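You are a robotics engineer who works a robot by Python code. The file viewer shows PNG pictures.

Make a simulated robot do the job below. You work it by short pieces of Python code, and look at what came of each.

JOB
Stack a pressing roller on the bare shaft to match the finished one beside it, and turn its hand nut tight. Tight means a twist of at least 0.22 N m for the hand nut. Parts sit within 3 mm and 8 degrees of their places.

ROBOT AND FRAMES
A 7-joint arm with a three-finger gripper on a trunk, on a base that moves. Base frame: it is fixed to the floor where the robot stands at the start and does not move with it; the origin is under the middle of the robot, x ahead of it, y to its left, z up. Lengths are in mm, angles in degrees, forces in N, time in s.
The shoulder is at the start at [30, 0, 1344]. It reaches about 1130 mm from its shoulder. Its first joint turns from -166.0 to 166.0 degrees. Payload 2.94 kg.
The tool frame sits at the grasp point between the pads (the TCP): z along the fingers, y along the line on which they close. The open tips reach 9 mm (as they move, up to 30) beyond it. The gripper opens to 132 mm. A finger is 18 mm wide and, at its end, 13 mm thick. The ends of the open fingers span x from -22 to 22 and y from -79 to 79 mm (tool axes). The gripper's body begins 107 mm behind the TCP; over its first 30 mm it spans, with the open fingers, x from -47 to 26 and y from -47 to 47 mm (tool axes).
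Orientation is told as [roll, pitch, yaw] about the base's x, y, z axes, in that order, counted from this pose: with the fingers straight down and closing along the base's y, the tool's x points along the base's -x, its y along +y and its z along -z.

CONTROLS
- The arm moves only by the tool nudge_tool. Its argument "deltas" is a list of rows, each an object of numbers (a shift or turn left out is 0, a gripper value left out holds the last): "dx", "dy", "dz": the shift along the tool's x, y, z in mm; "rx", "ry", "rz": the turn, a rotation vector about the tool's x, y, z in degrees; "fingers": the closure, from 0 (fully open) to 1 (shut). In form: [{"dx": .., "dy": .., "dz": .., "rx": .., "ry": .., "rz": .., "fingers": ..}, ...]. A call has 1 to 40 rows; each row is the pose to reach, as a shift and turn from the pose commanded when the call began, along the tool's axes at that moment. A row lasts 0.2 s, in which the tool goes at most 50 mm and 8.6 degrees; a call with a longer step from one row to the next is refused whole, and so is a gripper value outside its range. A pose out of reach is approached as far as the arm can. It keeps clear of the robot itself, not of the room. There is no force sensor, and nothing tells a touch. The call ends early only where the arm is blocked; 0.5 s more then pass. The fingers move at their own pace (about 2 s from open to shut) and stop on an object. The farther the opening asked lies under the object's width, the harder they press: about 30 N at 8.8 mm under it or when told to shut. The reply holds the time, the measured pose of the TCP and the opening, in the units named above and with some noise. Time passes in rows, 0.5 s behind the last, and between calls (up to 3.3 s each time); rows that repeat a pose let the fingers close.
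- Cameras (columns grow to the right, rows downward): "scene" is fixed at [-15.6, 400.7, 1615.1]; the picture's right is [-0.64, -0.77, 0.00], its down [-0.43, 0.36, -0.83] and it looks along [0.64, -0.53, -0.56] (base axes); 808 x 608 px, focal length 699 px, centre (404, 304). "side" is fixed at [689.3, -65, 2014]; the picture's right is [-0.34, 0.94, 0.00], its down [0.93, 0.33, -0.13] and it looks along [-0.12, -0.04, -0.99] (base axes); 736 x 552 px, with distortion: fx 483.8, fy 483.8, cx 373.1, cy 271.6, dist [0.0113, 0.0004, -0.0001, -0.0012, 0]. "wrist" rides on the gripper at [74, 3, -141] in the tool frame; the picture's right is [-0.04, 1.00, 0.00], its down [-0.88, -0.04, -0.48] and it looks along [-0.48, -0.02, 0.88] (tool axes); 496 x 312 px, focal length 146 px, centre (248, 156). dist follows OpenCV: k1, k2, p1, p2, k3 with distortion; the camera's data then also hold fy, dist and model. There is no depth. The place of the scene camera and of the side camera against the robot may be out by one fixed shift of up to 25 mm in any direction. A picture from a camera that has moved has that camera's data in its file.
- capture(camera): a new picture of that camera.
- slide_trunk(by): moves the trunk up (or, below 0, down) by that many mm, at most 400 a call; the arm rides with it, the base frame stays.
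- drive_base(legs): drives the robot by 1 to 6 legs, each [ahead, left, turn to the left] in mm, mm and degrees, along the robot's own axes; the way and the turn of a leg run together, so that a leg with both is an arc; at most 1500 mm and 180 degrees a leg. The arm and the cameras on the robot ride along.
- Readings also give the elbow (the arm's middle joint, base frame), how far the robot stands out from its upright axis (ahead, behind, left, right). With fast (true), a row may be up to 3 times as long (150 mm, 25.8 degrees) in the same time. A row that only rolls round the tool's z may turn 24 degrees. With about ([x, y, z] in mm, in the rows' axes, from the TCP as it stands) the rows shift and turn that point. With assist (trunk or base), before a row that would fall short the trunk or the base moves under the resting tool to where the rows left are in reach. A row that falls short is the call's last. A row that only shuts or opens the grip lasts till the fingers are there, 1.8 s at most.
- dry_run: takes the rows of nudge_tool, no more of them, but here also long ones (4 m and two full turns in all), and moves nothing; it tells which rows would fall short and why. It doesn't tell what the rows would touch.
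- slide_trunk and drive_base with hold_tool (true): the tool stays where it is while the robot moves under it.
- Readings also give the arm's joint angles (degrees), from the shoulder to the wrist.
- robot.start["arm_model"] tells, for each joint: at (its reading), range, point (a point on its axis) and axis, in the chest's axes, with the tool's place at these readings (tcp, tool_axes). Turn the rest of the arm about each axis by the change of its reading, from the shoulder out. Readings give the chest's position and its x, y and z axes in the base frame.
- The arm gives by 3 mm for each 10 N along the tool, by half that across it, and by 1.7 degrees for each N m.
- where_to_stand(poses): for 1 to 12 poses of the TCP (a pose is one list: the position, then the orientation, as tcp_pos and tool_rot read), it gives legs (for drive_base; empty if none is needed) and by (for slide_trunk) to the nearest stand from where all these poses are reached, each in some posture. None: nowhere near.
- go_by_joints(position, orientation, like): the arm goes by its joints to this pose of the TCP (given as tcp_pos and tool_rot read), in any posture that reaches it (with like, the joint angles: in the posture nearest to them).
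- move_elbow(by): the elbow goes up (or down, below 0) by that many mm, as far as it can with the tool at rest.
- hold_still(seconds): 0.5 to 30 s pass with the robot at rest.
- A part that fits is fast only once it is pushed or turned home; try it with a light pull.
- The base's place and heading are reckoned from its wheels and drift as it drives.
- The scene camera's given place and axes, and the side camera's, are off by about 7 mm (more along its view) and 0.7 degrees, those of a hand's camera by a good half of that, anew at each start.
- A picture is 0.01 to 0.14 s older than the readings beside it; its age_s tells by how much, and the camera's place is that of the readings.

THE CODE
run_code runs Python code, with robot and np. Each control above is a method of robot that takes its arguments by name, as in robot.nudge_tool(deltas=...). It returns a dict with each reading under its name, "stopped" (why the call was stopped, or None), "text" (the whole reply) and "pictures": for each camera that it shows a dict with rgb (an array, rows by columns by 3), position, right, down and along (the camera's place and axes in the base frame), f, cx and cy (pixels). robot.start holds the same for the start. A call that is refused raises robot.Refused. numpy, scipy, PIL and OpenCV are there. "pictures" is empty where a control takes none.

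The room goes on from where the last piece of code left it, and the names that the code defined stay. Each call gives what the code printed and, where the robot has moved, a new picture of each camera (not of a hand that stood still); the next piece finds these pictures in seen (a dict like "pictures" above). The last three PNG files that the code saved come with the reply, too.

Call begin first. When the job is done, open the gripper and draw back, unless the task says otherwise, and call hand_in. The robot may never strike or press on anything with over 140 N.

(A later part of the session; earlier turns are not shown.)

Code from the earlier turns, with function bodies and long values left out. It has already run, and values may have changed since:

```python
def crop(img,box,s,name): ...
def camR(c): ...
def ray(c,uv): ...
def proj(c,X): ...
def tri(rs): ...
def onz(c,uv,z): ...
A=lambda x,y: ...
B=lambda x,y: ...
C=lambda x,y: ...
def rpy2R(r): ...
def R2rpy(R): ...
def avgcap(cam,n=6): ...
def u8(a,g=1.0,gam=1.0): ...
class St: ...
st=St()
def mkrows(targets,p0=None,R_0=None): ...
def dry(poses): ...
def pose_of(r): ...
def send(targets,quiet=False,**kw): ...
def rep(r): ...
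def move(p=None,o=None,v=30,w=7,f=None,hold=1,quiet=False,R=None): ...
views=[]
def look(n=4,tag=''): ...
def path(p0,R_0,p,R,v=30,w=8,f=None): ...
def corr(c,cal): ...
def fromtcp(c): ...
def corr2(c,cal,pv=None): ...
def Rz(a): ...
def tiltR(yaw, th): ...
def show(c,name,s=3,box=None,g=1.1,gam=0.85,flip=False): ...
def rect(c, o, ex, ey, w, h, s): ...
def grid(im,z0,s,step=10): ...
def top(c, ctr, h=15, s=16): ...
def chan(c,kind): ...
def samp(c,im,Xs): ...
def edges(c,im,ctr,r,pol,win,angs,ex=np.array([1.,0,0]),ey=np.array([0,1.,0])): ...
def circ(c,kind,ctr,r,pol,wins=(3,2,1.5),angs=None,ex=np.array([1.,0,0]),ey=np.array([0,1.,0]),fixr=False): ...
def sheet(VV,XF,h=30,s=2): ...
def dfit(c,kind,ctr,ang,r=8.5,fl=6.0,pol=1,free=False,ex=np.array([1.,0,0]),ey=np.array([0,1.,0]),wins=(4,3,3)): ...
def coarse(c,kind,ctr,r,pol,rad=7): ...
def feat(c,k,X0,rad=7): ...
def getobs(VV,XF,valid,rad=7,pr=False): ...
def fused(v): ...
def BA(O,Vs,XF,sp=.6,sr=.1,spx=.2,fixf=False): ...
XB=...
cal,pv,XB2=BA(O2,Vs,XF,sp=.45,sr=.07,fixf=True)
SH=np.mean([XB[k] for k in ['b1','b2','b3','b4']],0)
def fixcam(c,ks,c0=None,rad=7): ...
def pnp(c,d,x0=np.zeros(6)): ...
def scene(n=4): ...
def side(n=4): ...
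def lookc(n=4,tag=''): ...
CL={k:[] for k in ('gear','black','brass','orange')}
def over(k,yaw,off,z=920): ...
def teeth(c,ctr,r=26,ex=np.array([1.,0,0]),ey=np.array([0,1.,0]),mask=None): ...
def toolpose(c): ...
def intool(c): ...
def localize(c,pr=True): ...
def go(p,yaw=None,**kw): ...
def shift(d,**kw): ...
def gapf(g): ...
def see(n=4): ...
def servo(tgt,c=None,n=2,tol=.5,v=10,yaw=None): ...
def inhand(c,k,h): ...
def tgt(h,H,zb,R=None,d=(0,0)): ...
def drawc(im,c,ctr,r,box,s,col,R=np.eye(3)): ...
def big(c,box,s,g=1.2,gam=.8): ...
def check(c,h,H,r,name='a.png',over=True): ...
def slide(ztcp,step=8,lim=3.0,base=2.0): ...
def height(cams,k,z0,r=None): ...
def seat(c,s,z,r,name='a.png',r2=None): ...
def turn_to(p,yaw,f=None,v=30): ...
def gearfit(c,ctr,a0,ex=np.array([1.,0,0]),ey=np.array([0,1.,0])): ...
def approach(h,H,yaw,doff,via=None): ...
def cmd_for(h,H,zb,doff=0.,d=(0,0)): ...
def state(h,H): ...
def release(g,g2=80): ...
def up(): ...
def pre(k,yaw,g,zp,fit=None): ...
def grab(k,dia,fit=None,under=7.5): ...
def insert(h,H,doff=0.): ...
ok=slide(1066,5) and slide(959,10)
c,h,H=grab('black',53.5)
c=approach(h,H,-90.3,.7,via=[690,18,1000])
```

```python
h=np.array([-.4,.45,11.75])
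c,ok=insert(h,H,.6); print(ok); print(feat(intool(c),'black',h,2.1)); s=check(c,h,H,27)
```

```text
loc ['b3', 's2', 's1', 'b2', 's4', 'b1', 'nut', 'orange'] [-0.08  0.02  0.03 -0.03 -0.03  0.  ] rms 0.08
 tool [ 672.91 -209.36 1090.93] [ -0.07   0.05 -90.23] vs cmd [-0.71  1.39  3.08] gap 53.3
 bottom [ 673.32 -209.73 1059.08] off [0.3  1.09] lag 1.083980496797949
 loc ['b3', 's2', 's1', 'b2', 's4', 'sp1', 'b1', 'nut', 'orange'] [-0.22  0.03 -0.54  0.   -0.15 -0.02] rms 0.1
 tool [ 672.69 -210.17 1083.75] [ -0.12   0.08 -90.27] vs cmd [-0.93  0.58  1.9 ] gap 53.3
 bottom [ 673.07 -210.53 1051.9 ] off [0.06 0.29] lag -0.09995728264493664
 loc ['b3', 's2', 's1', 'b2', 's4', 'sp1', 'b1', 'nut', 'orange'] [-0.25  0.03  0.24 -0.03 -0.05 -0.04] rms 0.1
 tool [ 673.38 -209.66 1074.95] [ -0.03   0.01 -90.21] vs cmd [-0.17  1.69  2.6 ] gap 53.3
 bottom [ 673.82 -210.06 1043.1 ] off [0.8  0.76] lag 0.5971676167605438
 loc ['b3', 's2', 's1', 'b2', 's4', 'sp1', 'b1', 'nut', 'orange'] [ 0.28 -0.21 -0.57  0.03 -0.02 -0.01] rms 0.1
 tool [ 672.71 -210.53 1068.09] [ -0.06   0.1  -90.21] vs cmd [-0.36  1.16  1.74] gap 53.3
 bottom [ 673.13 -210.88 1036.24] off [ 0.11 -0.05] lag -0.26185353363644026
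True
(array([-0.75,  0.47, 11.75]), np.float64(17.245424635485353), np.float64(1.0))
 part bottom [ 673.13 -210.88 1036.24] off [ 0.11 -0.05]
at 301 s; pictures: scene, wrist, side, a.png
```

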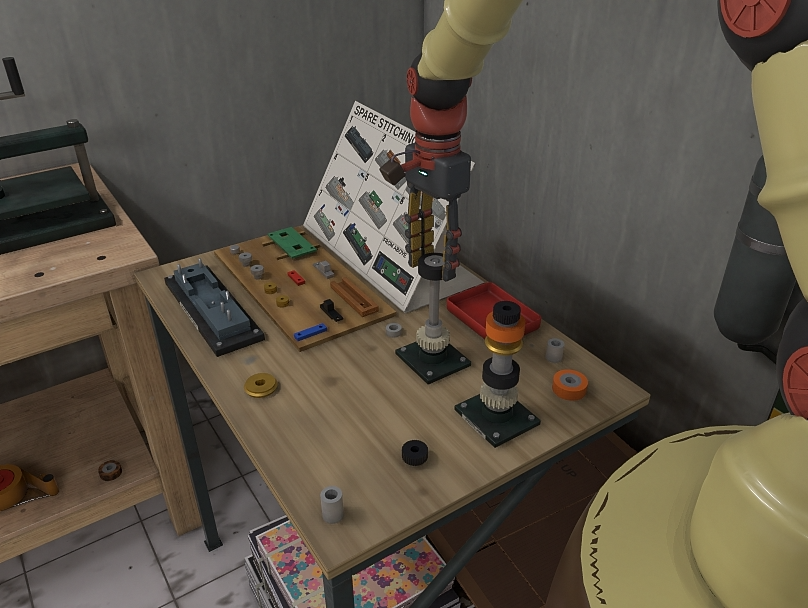

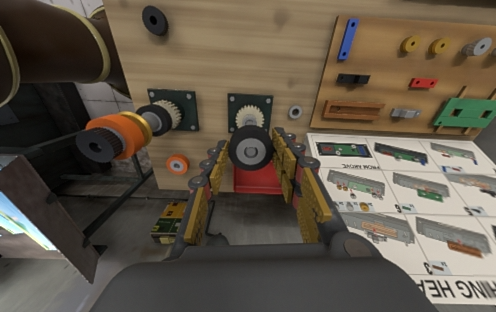

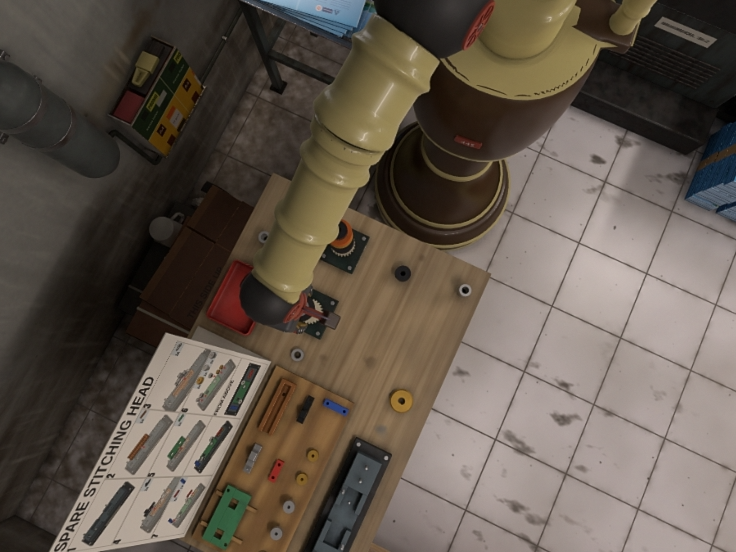

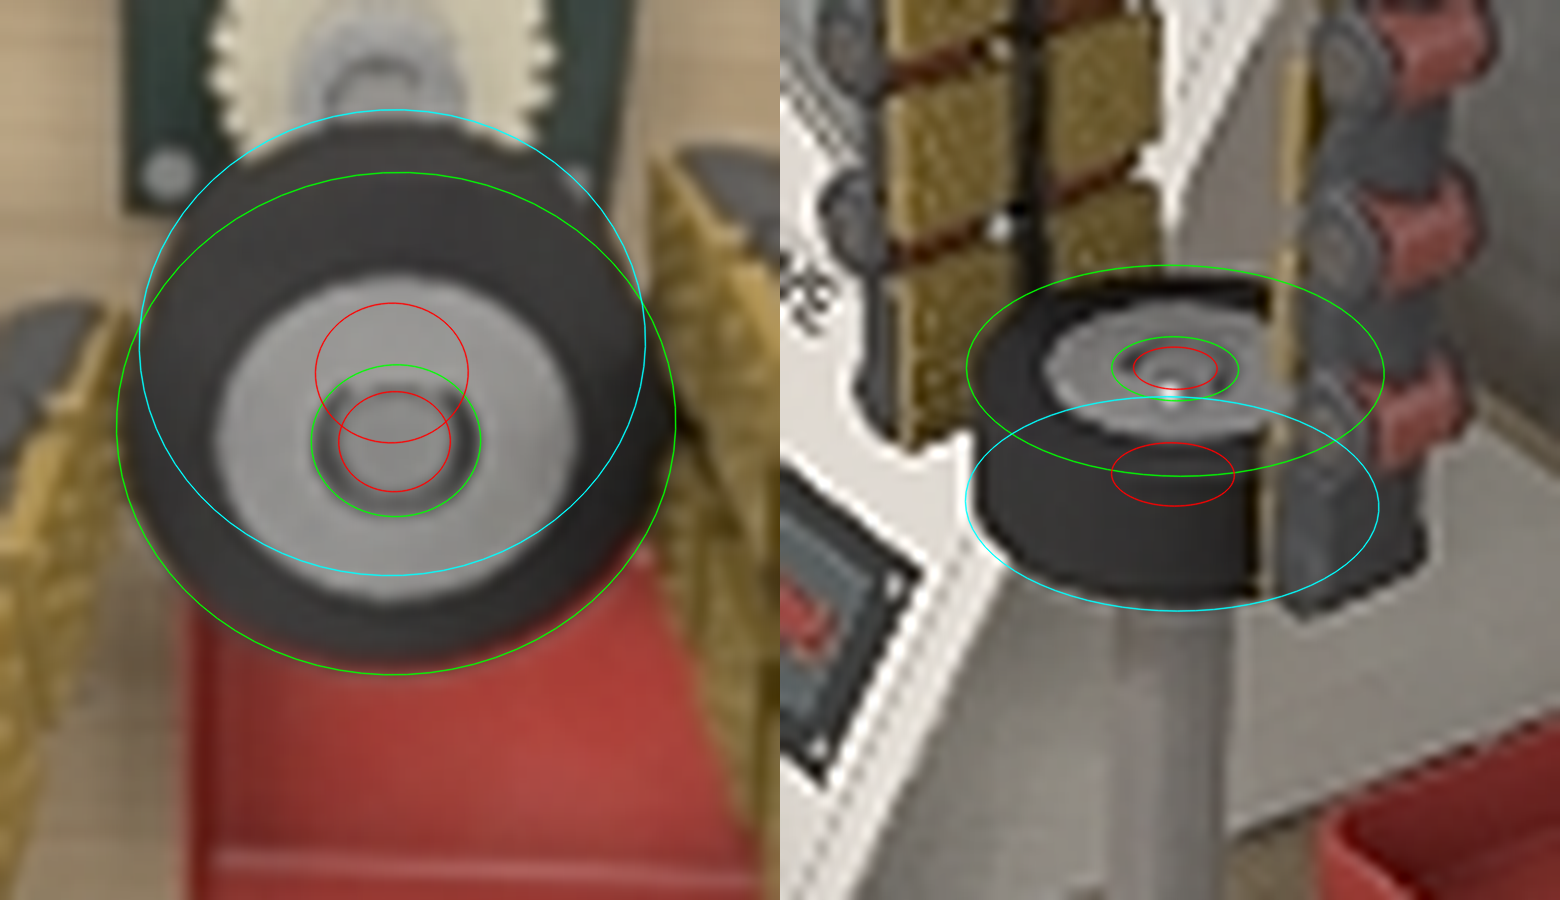

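```python
ok=slide(1057,5) and slide(972,10); print(ok)
c=state(h,H)
if ok:
    c,s=release(53.3,80); seat(c,s,959,27,'a.png',17.2); up()
    go([620,-60,1112],quiet=True)
    c=pre('sp4',-90,52,908); show(c,'b.png',8,(188,90,308,200))
```

```text
z 1063.3 err [-1.37  2.09  1.95] [0.0, 0.0, -90.2]
  z 1058.5 err [0.33 1.59 2.15] [0.1, 0.0, -90.2]
  z 1058.8 err [0.33 1.19 3.8 ] [0.1, 0.1, -90.2]
  z 1045.8 err [-0.07  0.59  0.8 ] [-0.2, 0.1, -90.3]
  z 1036.6 err [0.43 1.29 1.6 ] [0.1, -0.1, -90.2]
  z 1028.9 err [-1.97  1.59  3.9 ] [0.1, 0.0, -90.2]
  z 1015.9 err [-0.57  1.69  0.9 ] [0.1, 0.0, -90.2]
  z 1008.3 err [0.23 1.39 3.3 ] [0.0, 0.0, -90.2]
  z 995.9 err [-0.57  1.79  0.9 ] [-0.2, 0.2, -90.2]
  z 986.0 err [-0.27  0.49  1.  ] [-0.1, 0.2, -90.2]
  z 976.3 err [-0.07  1.59  1.3 ] [-0.1, 0.2, -90.2]
  z 971.1 err [0.03 2.89 1.1 ] [-0.1, 0.2, -90.2]
True
 loc ['b3', 's2', 's1', 's4', 'sp1', 'b1', 'orange'] [-0.22  0.9   0.41 -0.04 -0.02 -0.07] rms 0.09
 tool [ 672.44 -209.96  971.61] [ -0.07   0.06 -90.2 ] vs cmd [-0.63  1.72  1.61] gap 53.3
 bottom [ 672.85 -210.33  939.76] off [-0.17  0.49] lag -0.38975788552568247
t 314.7 tcp [ 673.3 -208.8  971.5] rot [-0.2, 0.2, -90.2] gap 79.5 err [0.23 2.89 1.5 ] [0.2 0.2 0.1]
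 loc ['b3', 's2', 's1', 's4', 'sp1', 'b1', 'orange'] [-0.    0.51 -0.06 -0.01  0.01 -0.03] rms 0.09
 tool [ 672.67 -209.87  971.73] [ -0.21   0.12 -90.2 ] vs cmd [-0.4   1.82  1.73] gap 79.5
t 322.0 tcp [507.8 108.  999.7] rot [-0.3, 0.1, -90.2] gap 51.4 err [-3.15  2.43  1.5 ] [ 0.1  0.3 -0.2]
 loc ['sp4', 'nut'] [-0.49 -0.38 -0.62 -0.01  0.01 -0.06] rms 0.14
 tool [510.7  107.77 942.84] [ -0.26   0.04 -90.2 ] vs cmd [-0.26  2.2   2.35] gap 51.4
 part (array([509.97, 106.64, 900.29]), np.float64(8.133754877554171), np.float64(1.0))
 loc ['sp4', 'nut'] [-0.35 -0.03 -0.2  -0.02  0.02 -0.08] rms 0.12
 tool [509.41 106.23 912.21] [ -0.32  -0.02 -90.2 ] vs cmd [-0.81  1.8   2.56] gap 51.4
 loc ['sp4', 'nut'] [-0.51  0.63 -0.18 -0.06  0.01 -0.05] rms 0.07
 tool [510.08 106.55 908.45] [ -0.31  -0.02 -90.12] vs cmd [-0.69  1.71  3.01] gap 51.4
 part (array([509.86, 106.77, 900.29]), np.float64(8.210077799620107), np.float64(1.0)) in tool [ 0.23 -0.18  8.16]
at 327 s; pictures: scene, wrist, side, a.png, b.png
```

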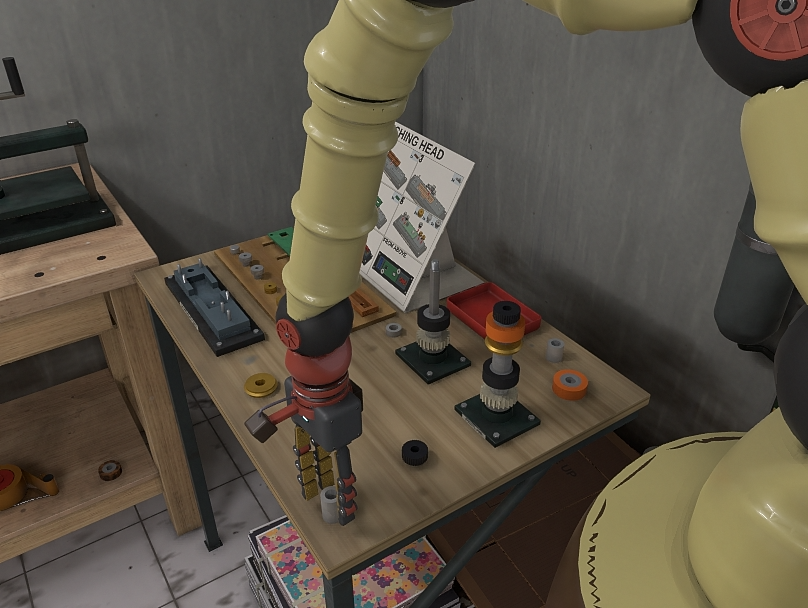

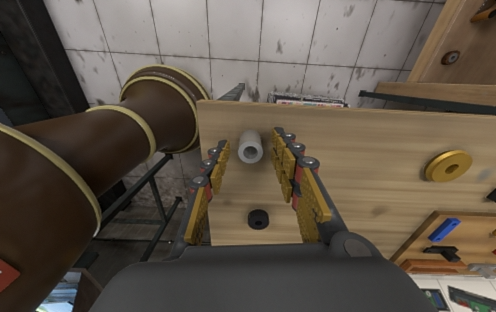

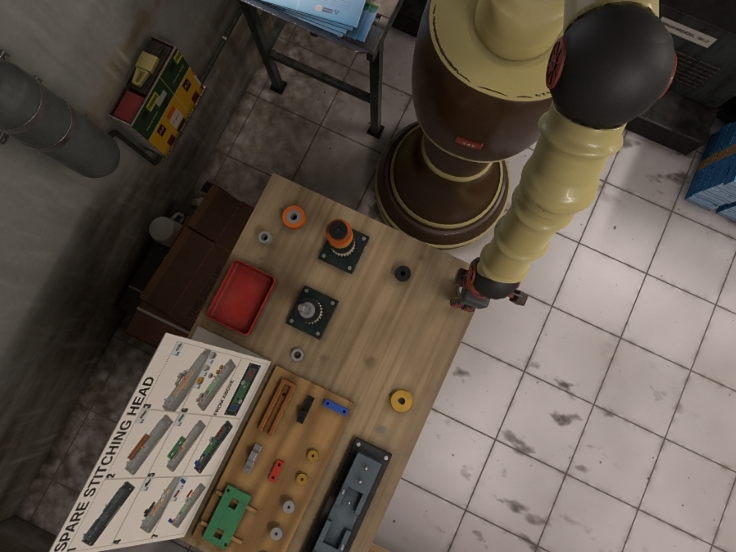

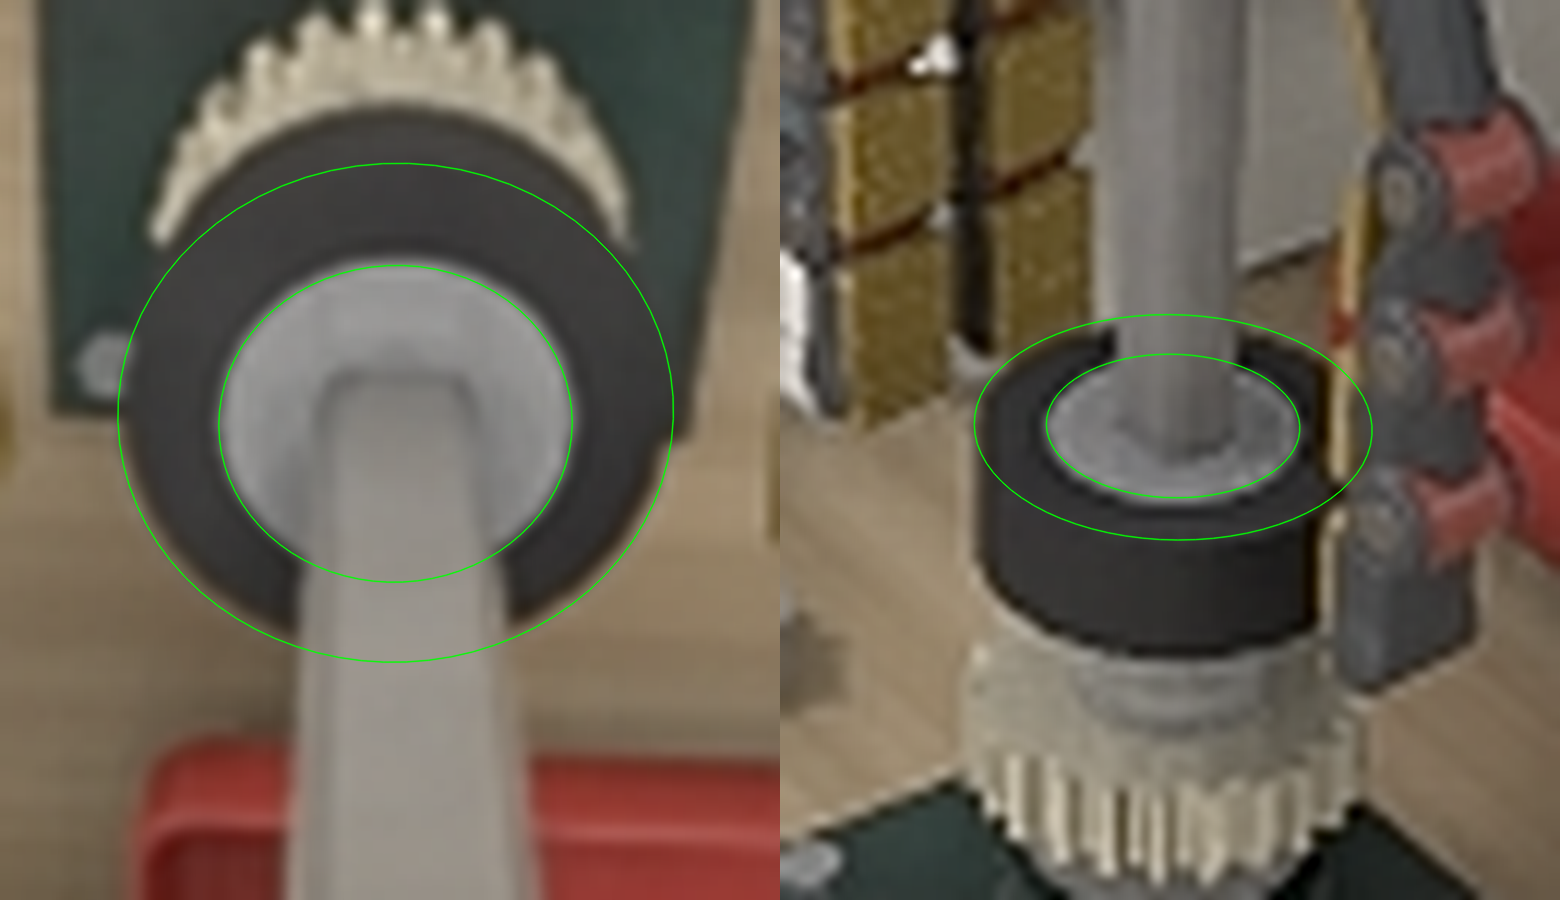

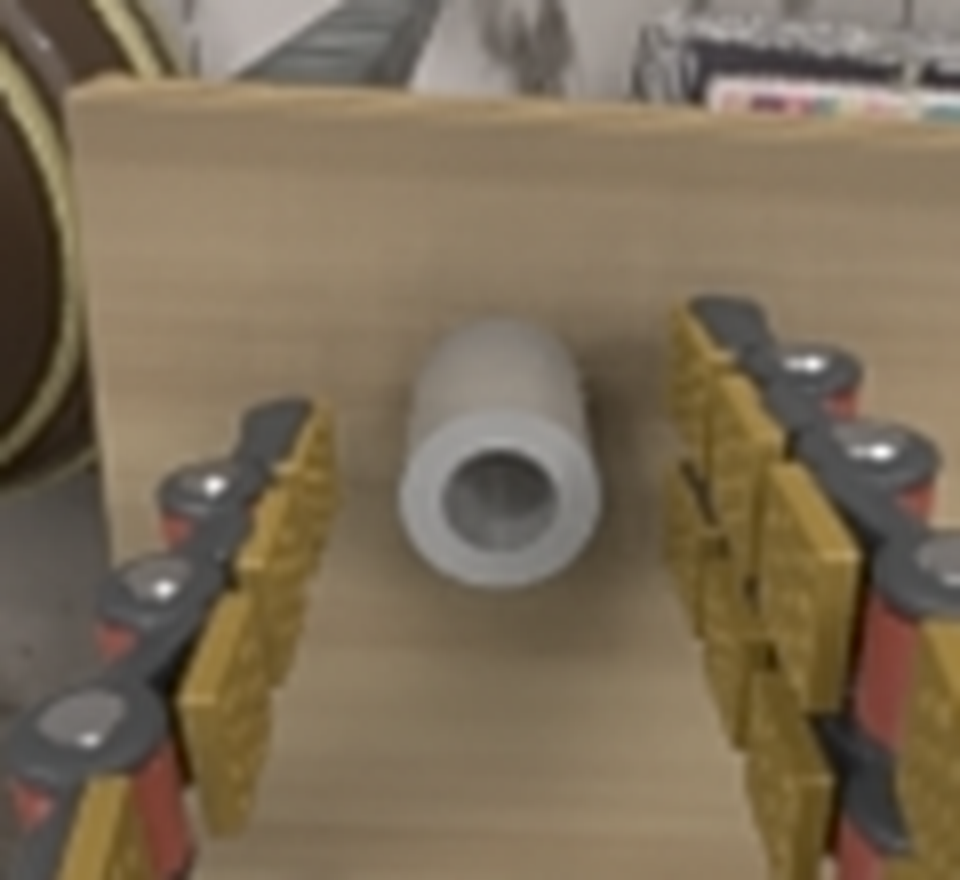

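```python
c,h,H=grab('sp4',27.5)
c=approach(h,H,-90,0,via=[510,107,1000]); print(feat(intool(c),'sp4',h,2.1)); s=check(c,h,H,14)
```

```text
t 330.1 tcp [511.1 106.3 907.7] rot [-0.3, -0.1, -90.1] gap 27.2 err [0.32 1.46 2.26] [-0.1  0.3 -0.1]
 tool [510.58 106.44 907.36] [ -0.34  -0.16 -90.16] vs cmd [-0.19  1.59  1.91] gap 27.2
 gripped (array([511.14, 107.52, 900.29]), np.float64(8.118044283247272), np.float64(0.8888888888888888)) [1.1  0.59 7.05]
 loc ['nut'] [ 0.36  0.43 -0.14 -0.05  0.04 -0.01] rms 0.0
 tool [508.99 106.38 938.14] [ -0.31  -0.17 -90.12] vs cmd [-1.78  1.54  2.7 ] gap 27.2
 lifted (array([1.11, 0.64, 7.05]), np.float64(8.142976533600844), np.float64(0.736111111111111))
t 336.3 tcp [ 649.4  -79.4 1122.2] rot [-0.2, -0.1, -90.2] gap 27.2 err [-1.8  1.8  4. ] [-0.1  0.2 -0.2]
t 338.9 tcp [ 673.5 -209.6 1131.7] rot [-0.1, 0.0, -90.2] gap 27.2 err [-0.08  3.53  1.55] [ 0.   0.1 -0.2]
 loc ['b3', 's2', 'b2', 'sp3', 's4', 'sp1', 'b1', 'nut', 'b4', 'orange'] [-0.17  0.11 -0.44  0.01 -0.08 -0.02] rms 0.09
 tool [ 673.45 -210.1  1131.99] [ -0.19  -0.04 -90.27] vs cmd [-0.13  3.03  1.84] gap 27.2
 loc ['b3', 's2', 'b2', 'sp3', 's4', 'sp1', 'b1', 'nut', 'b4', 'orange'] [-0.14  0.23 -0.23  0.01 -0.07 -0.01] rms 0.1
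 tool [ 671.53 -212.96 1110.78] [ -0.18  -0.05 -90.24] vs cmd [-1.13  1.97  2.67] gap 27.2
 bottom [ 672.03 -211.89 1063.83] [-0.98 -1.07]
(array([1.07, 0.65, 7.05]), np.float64(8.174704913029366), np.float64(0.8333333333333333))
 part bottom [ 672.03 -211.89 1063.83] off [-0.98 -1.07]
at 341 s; pictures: scene, wrist, side, a.png
```

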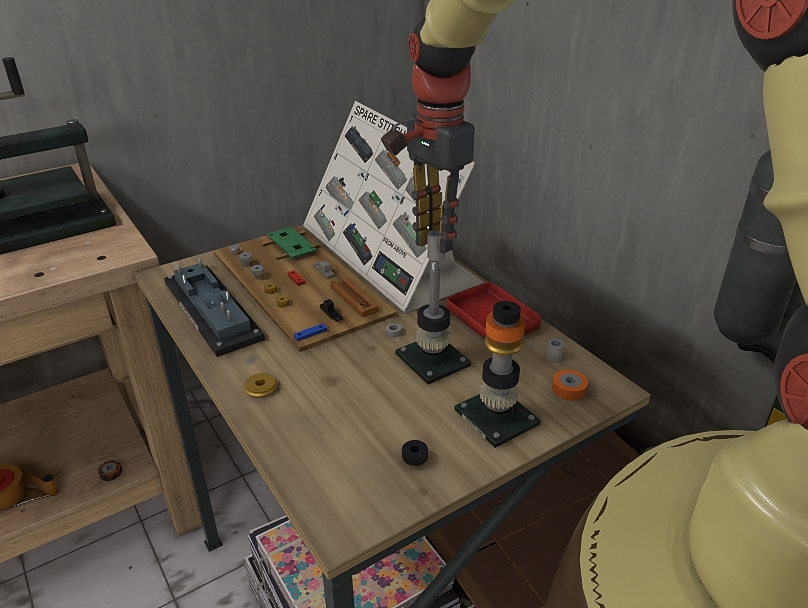

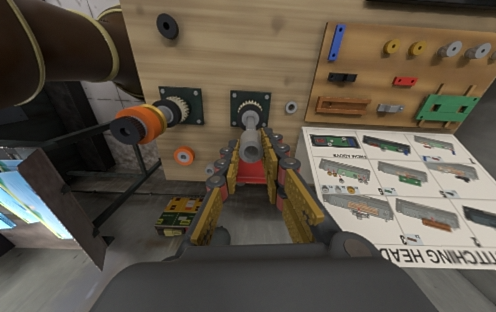

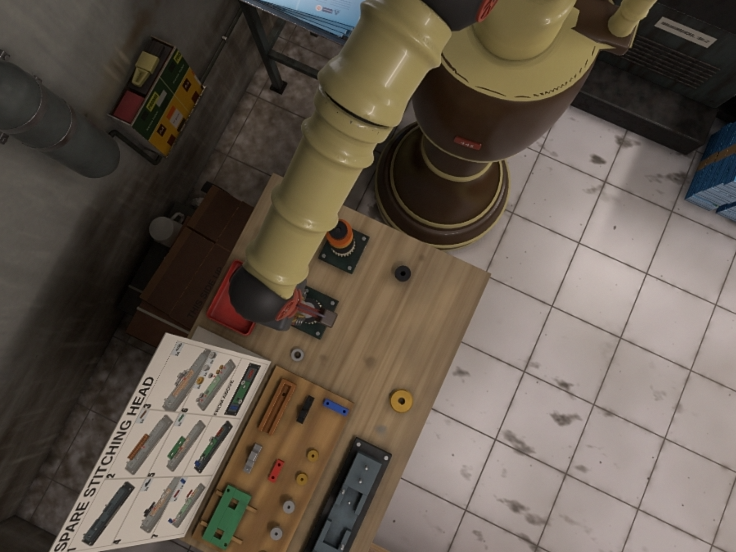

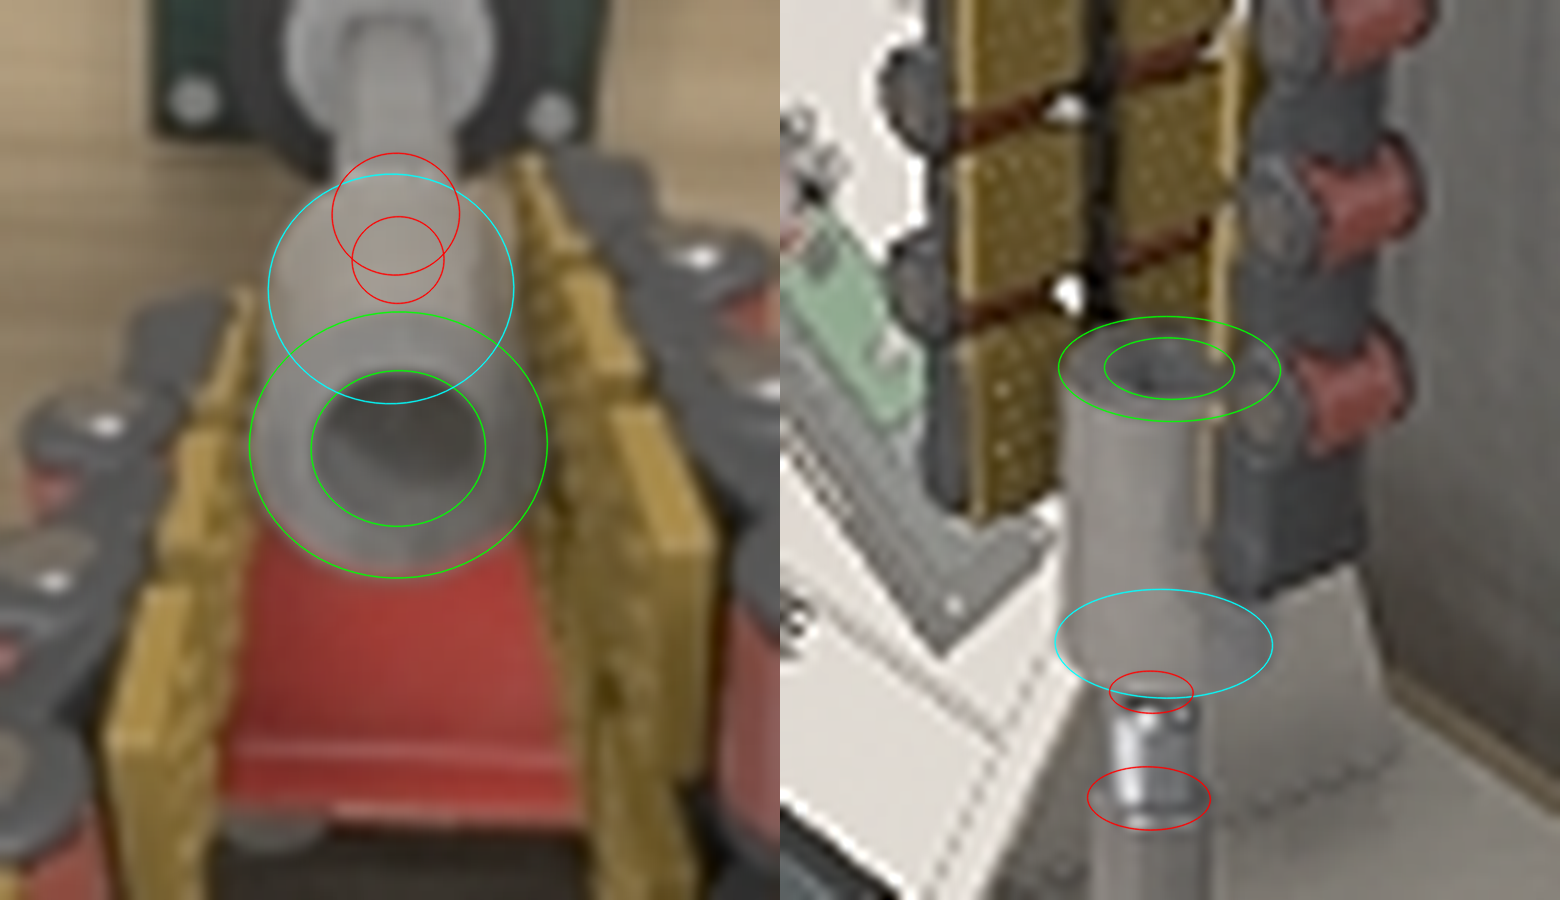

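```python
h=np.array([.8,.6,7.6]); CMD=np.array([673.9,-212.2])
c,ok=insert(h,H); print(ok); print(feat(intool(c),'sp4',h,2.1)); s=check(c,h,H,14)
```

```text
loc ['b3', 's2', 'b2', 'sp3', 's4', 'sp1', 'b1', 'nut', 'b4', 'orange'] [ 0.05  0.83  0.1  -0.05 -0.03  0.02] rms 0.09
 tool [ 672.08 -211.36 1106.28] [ -0.2   -0.02 -90.27] vs cmd [-1.22  1.64  2.78] gap 27.2
 bottom [ 672.52 -210.58 1058.78] off [-0.5   0.25] lag 0.7849404538233102
 loc ['b3', 's2', 's1', 'b2', 'sp3', 'b1', 'nut', 'orange'] [ 0.46  0.25 -0.28  0.    0.01  0.03] rms 0.09
 tool [ 672.69 -211.47 1100.33] [ -0.14  -0.01 -90.23] vs cmd [-0.61  1.53  2.83] gap 27.2
 bottom [ 673.18 -210.68 1052.83] off [0.17 0.14] lag 0.8329182288396169
 loc ['b3', 's2', 's1', 'b2', 's4', 'sp1', 'b1', 'nut', 'orange'] [-0.05  0.03 -0.09  0.01 -0.06 -0.01] rms 0.09
 tool [ 672.32 -211.03 1089.7 ] [ -0.21  -0.04 -90.22] vs cmd [-0.98  1.97  1.7 ] gap 27.2
 bottom [ 672.75 -210.27 1042.2 ] off [-0.27  0.56] lag -0.2951259032240614
 loc ['b3', 's2', 's1', 'b2', 's4', 'sp1', 'b1', 'nut', 'orange'] [-0.49  0.06 -0.69  0.03 -0.15 -0.05] rms 0.08
 tool [ 673.08 -211.41 1083.66] [ -0.31  -0.1  -90.24] vs cmd [-0.38  1.8   1.66] gap 27.2
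 bottom [ 673.43 -210.7  1036.16] off [0.42 0.12] lag -0.3356506047091443
True
(array([0.72, 0.65, 7.6 ]), np.float64(8.17764038675592), np.float64(0.9444444444444444))
 part bottom [ 673.43 -210.7  1036.16] off [0.42 0.12]
at 348 s; pictures: scene, wrist, side, a.png
```

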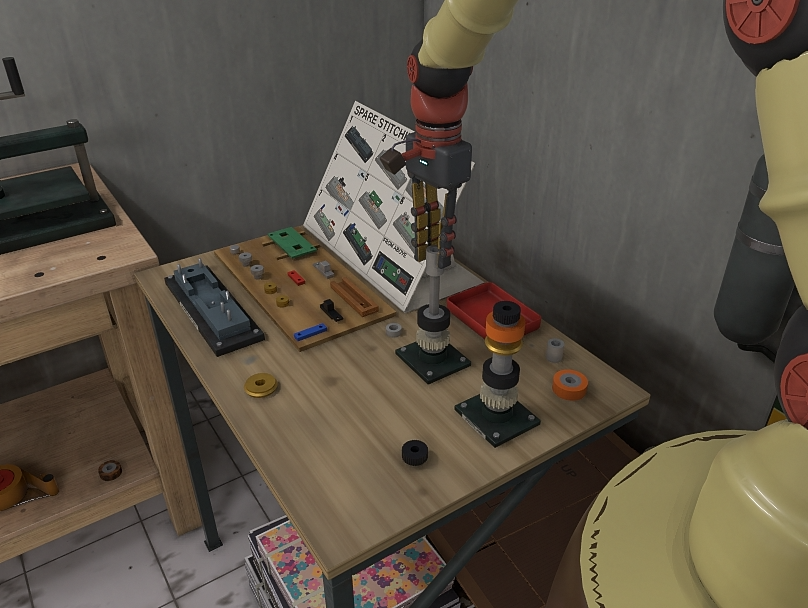

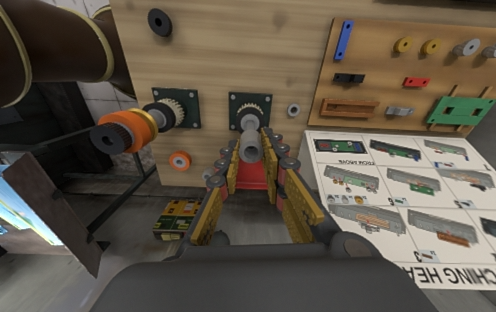

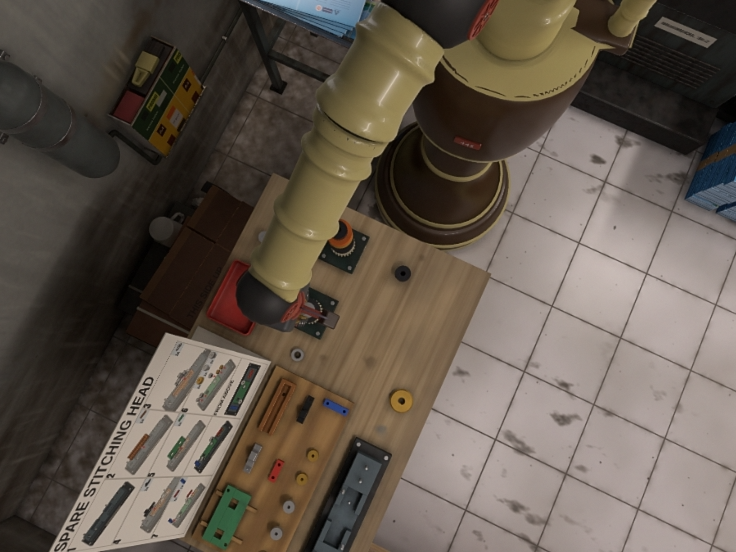

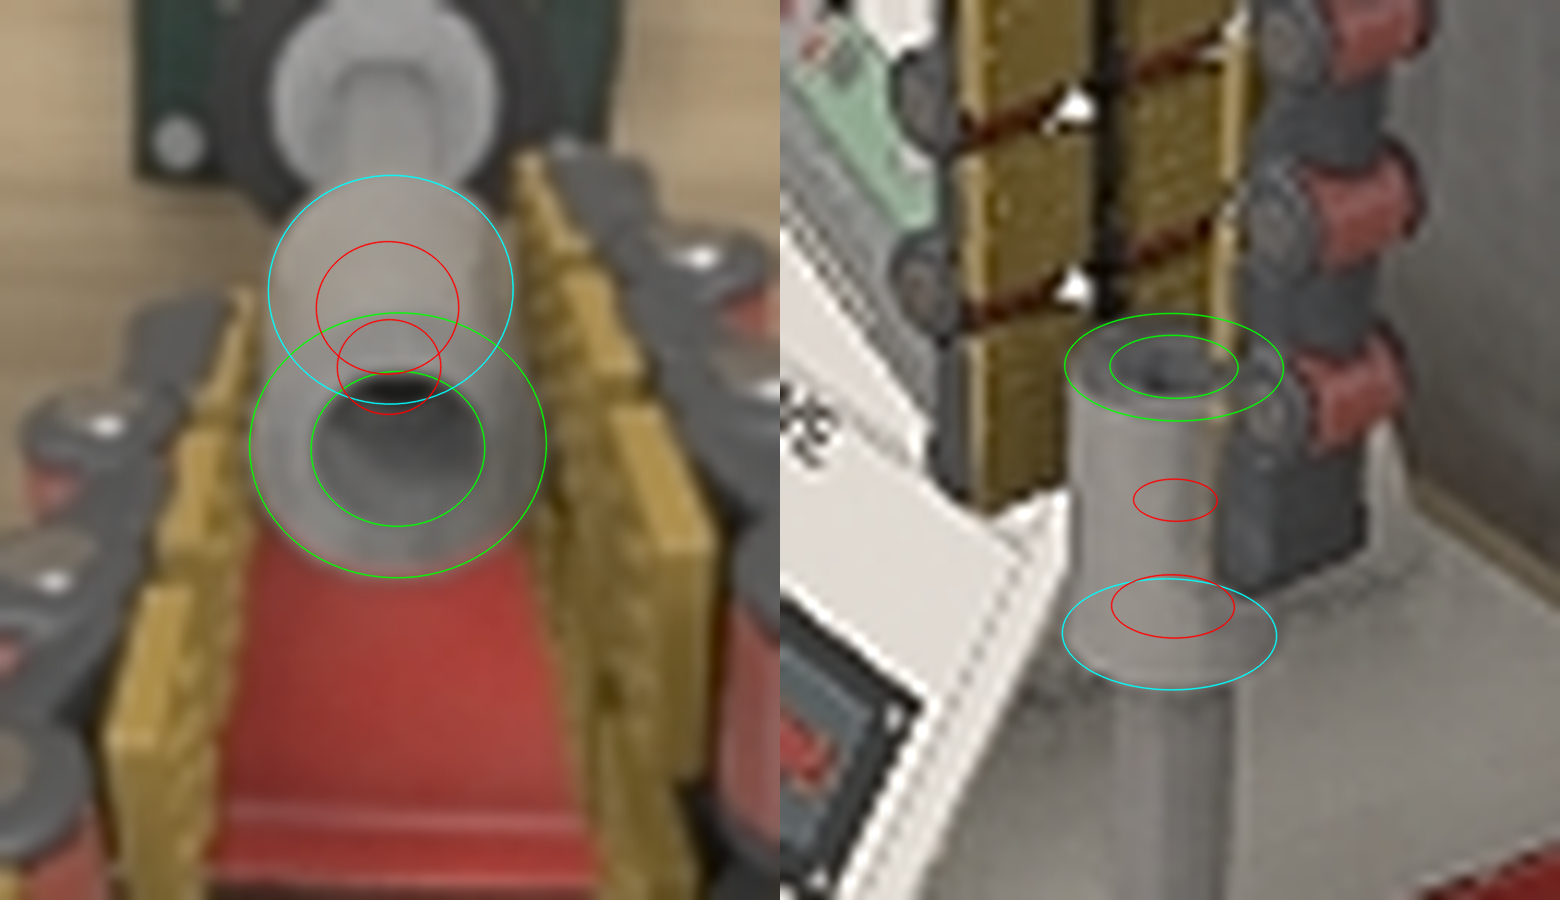

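```python
ok=slide(1072,5) and slide(1007,10); print(ok)
c=state(h,H)
def brassfit(c,x=None,a0=-17):
    x=XB['brass'] if x is None else x
    return dfit(c,'RB',x,a0,r=7.9,fl=6.1,wins=(3,2.5,2.5))
if ok:
    c,s=release(27.2,70); seat(c,s,998.7,14,'a.png'); up()
    go([680,-60,1112],quiet=True)
    c=pre('brass',155,78,891.8,fit=brassfit); show(c,'b.png',8,(188,90,308,200)); print(st.last['joint angles'])
```

```text
z 1079.5 err [-0.56  2.21  2.51] [-0.2, 0.0, -90.2]
  z 1073.7 err [0.04 0.91 1.71] [-0.2, 0.0, -90.2]
  z 1071.3 err [-0.76  1.81  1.3 ] [-0.2, 0.0, -90.2]
  z 1060.5 err [-0.16  0.91  0.5 ] [-0.2, 0.0, -90.2]
  z 1051.6 err [-0.56  1.51  1.6 ] [-0.2, 0.0, -90.2]
  z 1042.6 err [-0.86  1.71  2.6 ] [-0.2, 0.0, -90.2]
  z 1033.3 err [-0.26  2.71  3.3 ] [-0.2, 0.0, -90.2]
  z 1021.7 err [-0.06  2.71  1.7 ] [-0.2, 0.0, -90.2]
  z 1013.5 err [-1.56  2.11  3.5 ] [-0.2, 0.0, -90.2]
  z 1008.3 err [0.14 1.71 3.3 ] [-0.2, 0.0, -90.2]
True
 loc ['b3', 's2', 's1', 'b2', 'sp3', 's4', 'sp1', 'b1', 'orange'] [ 0.12 -0.18  0.46  0.03  0.02 -0.02] rms 0.09
 tool [ 672.74 -211.66 1007.88] [ -0.14  -0.02 -90.2 ] vs cmd [-0.72  1.55  2.88] gap 27.2
 bottom [ 673.23 -210.88  960.39] off [ 0.21 -0.06] lag 0.8843085434859859
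t 360.0 tcp [ 674.  -211.4 1008.7] rot [-0.3, 0.1, -90.2] gap 70.2 err [0.54 1.81 3.7 ] [ 0.1  0.3 -0.2]
 loc ['b3', 's2', 's1', 's4', 'b1', 'orange'] [-0.2  -0.25  0.27  0.01  0.01 -0.03] rms 0.05
 tool [ 673.11 -211.51 1008.48] [ -0.25   0.06 -90.18] vs cmd [-0.35  1.7   3.48] gap 70.2
t 371.7 tcp [796.7  52.5 999.8] rot [0.1, -0.2, 155.0] gap 78.3 err [0.6 1.8 1.6] [-0.01  0.22  0.  ]
 tool [796.12  54.82 916.12] [  0.09  -0.23 155.02] vs cmd [0.02 4.12 2.52] gap 78.3
 part (array([796.61,  51.75, 873.4 ]), np.float64(-31.643227509129815), 7.9, 6.1, np.float64(0.4777777777777778))
 tool [796.33  50.42 895.73] [  0.06  -0.24 155.03] vs cmd [-0.26  2.79  2.45] gap 78.3
 tool [795.5   51.76 890.81] [  0.02  -0.22 154.98] vs cmd [-1.37  2.8   1.45] gap 78.3
 part (array([796.45,  51.38, 873.4 ]), np.float64(-33.29946178869142), 7.9, 6.1, np.float64(0.6444444444444445)) in tool [ 1.09 -0.07 17.4 ]
[-3.7, 64.2, 21.9, 46.3, 0.2, 47.4, -151.5]
at 377 s; pictures: scene, wrist, side, a.png, b.png
```

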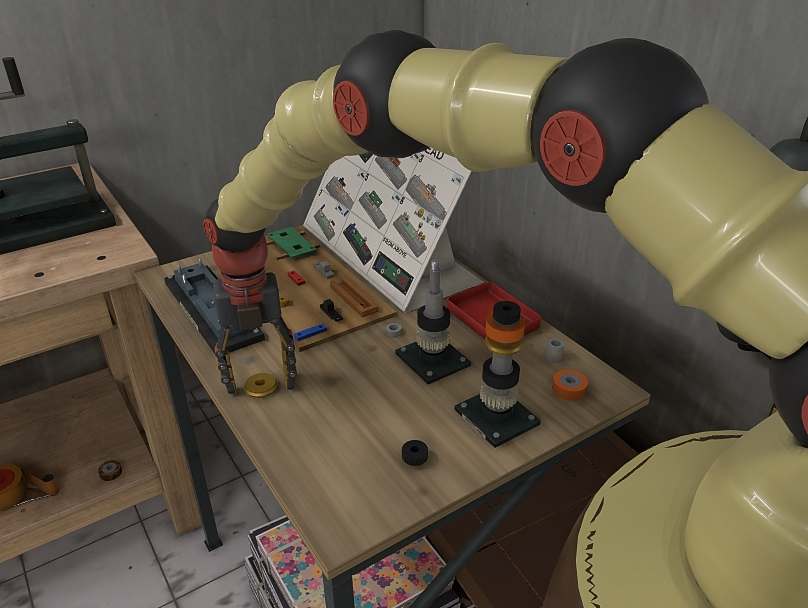

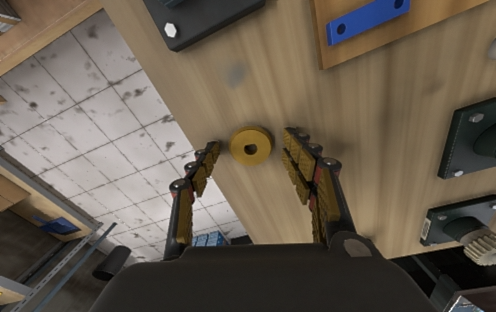

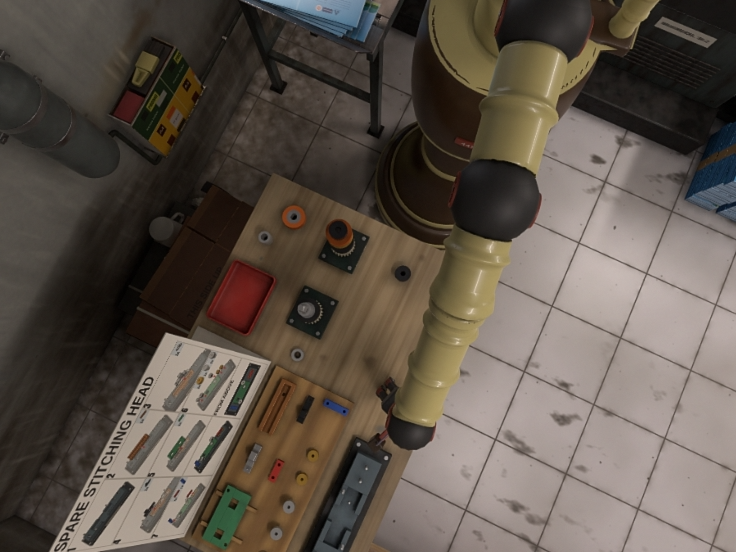

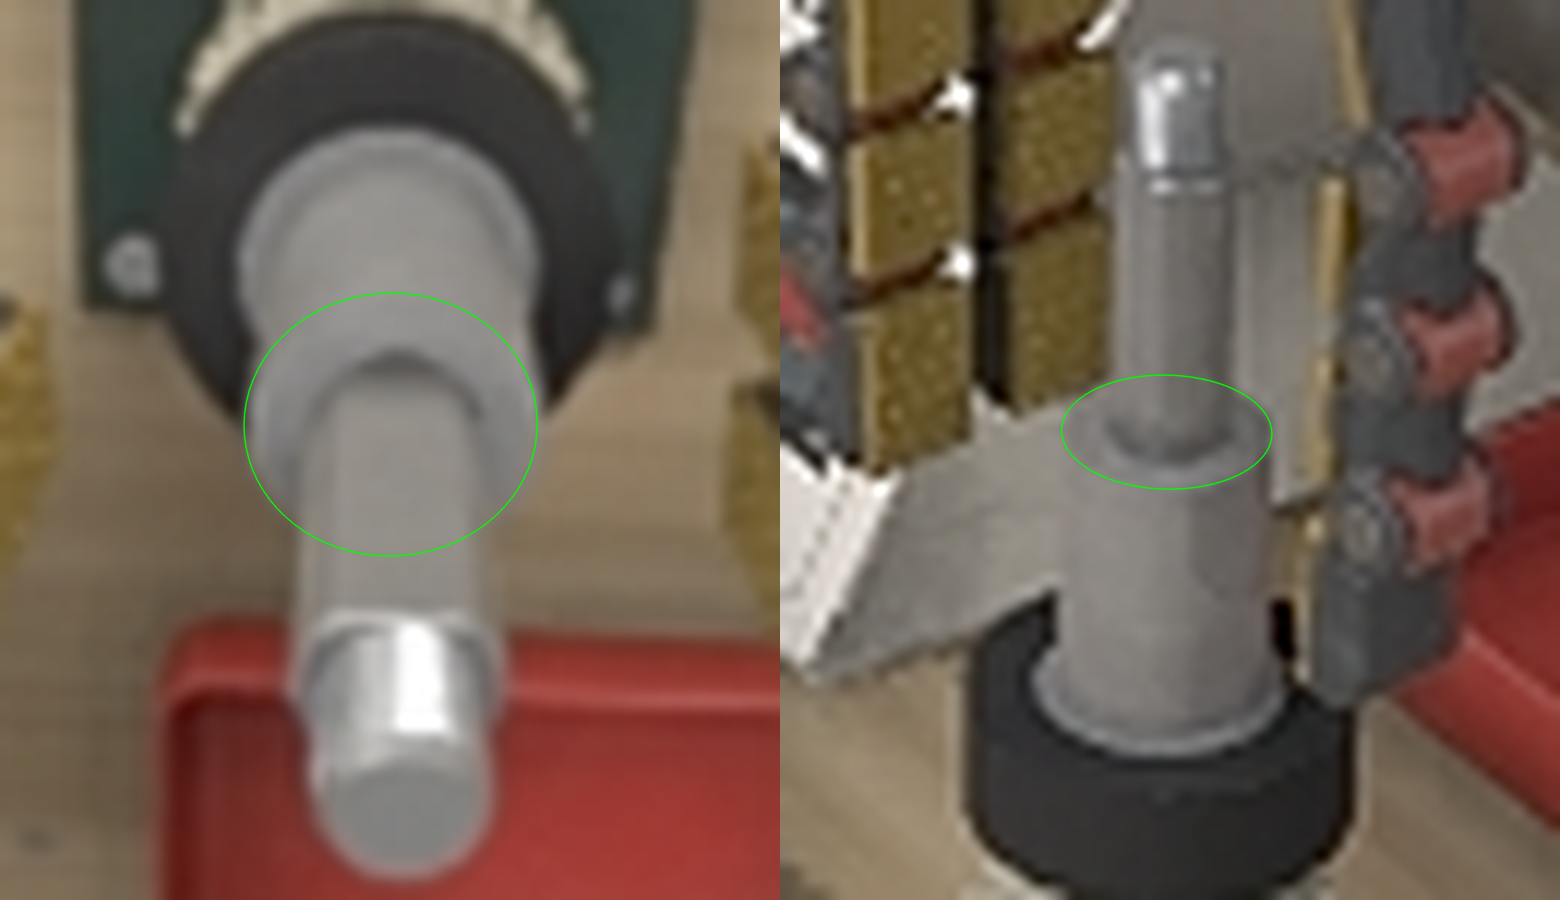

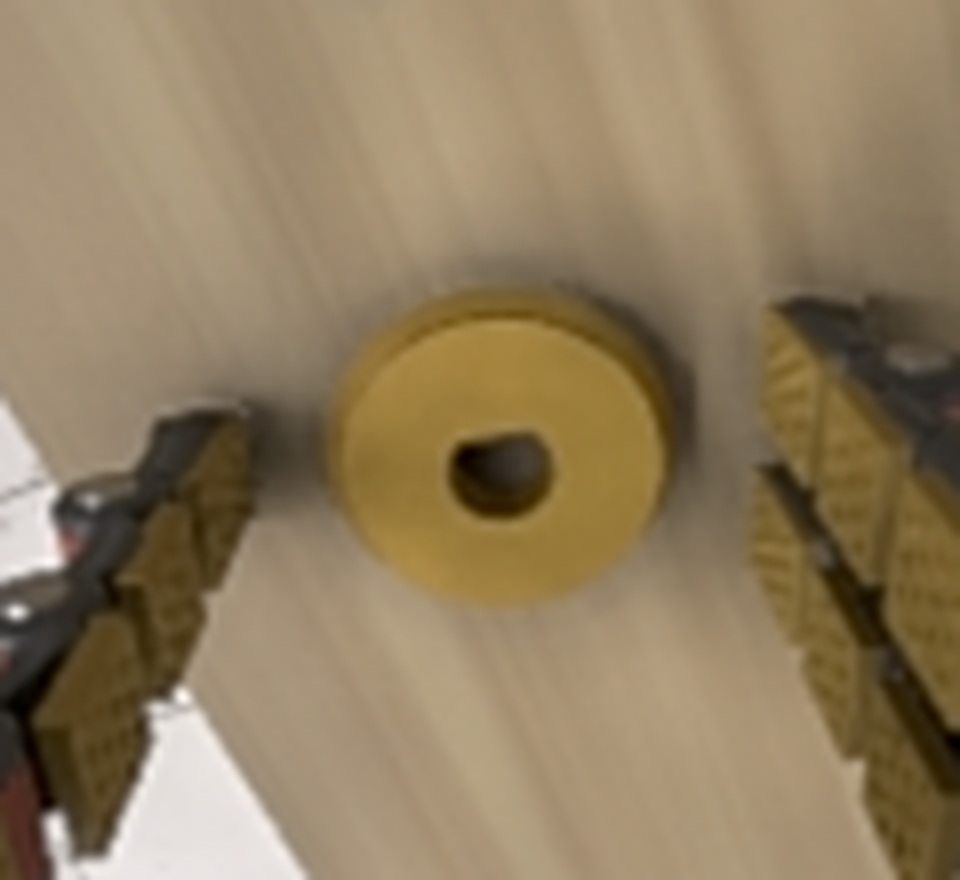

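```python
def brassfit(c,x=None,a0=-17):
    x=XB['brass'] if x is None else x
    return dfit(c,'L',x,a0,r=8,fl=6,wins=(3,2.5,2.5))
for cc in CL['brass']+[c,corr2(fused(views[-2]),cal),corr2(fused(views[-3]),cal)]: print(brassfit(cc))
s=scene(); print(dfit(s,'L',XB['brass'],-17,r=8,fl=6))
o=brassfit(c); print(c['R'].T@(o[0]-c['p']))
show(s,'a.png',10,(210,350,310,420))
```

```text
(array([795.08,  51.73, 873.4 ]), np.float64(-16.17969850643283), 8, 6, np.float64(0.9555555555555556))
(array([795.09,  52.08, 873.4 ]), np.float64(-16.516751035522788), 8, 6, np.float64(1.0))
(array([795.79,  51.43, 873.4 ]), np.float64(-16.232834487504505), 8, 6, np.float64(1.0))
(array([796.65,  51.25, 873.4 ]), np.float64(-16.991608534257466), 8, 6, np.float64(1.0))
(array([795.95,  51.61, 873.4 ]), np.float64(-18.98489546670791), 8, 6, np.float64(1.0))
(array([794.6 ,  52.51, 873.4 ]), np.float64(-27.628769437097503), 8, 6, np.float64(0.8666666666666667))
[ 0.47  0.17 17.4 ]
at 377 s; pictures: a.png
```

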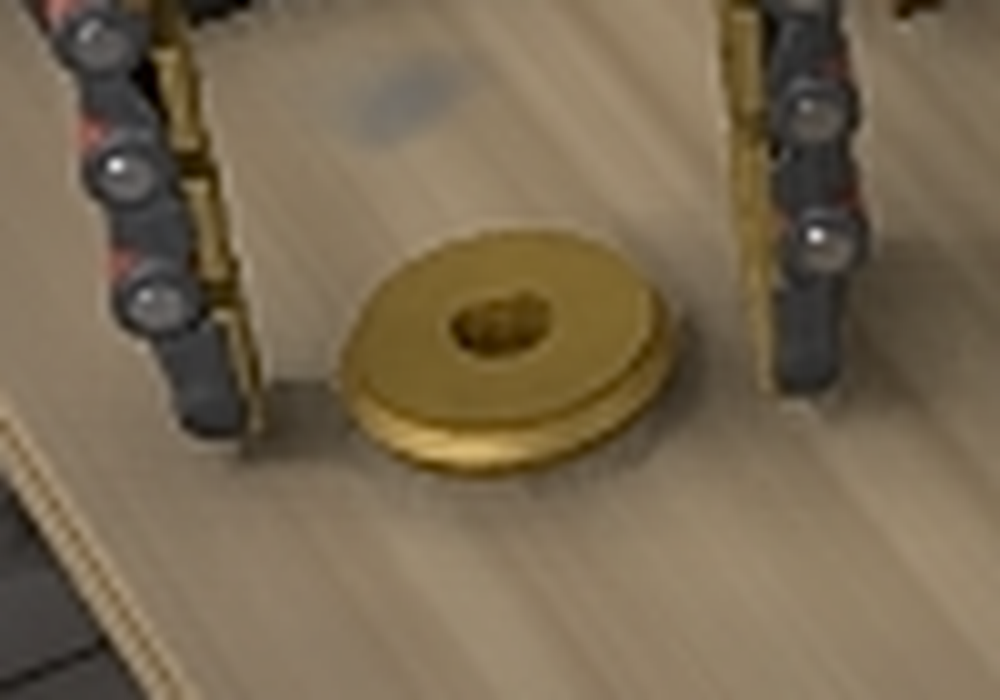

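```python
c,h,H=grab('brass',52.5,fit=lambda c,x:brassfit(c,x,-17 if x[2]>100 else -8))
s=scene(); print(h); s=check(c,h,H,24)
```

```text
t 379.8 tcp [796.1  50.7 891. ] rot [0.1, 0.1, 155.0] gap 50.6 err [-0.77  1.75  1.65] [-0.13 -0.05 -0.  ]
 tool [796.54  51.07 891.51] [  0.23   0.13 154.99] vs cmd [-0.33  2.11  2.16] gap 50.6
 gripped (array([796.11,  50.51, 873.4 ]), np.float64(-15.378615758638801), 8, 6, np.float64(1.0)) [-0.19  0.62 18.11]
 loc ['b3', 'sp1'] [-0.07 -0.05  0.06  0.09 -0.04  0.03] rms 0.13
 tool [796.57  49.92 920.93] [  0.27   0.19 154.95] vs cmd [-0.29  0.97  1.58] gap 50.6
 lifted (array([-0.1 ,  0.7 , 18.11]), np.float64(-9.037225047678987), 8, 6, np.float64(0.875))
[-0.1   0.7  18.11]
 part bottom [796.22  49.15 889.83] off [123.2  259.98]
at 382 s; pictures: scene, wrist, side, a.png
```

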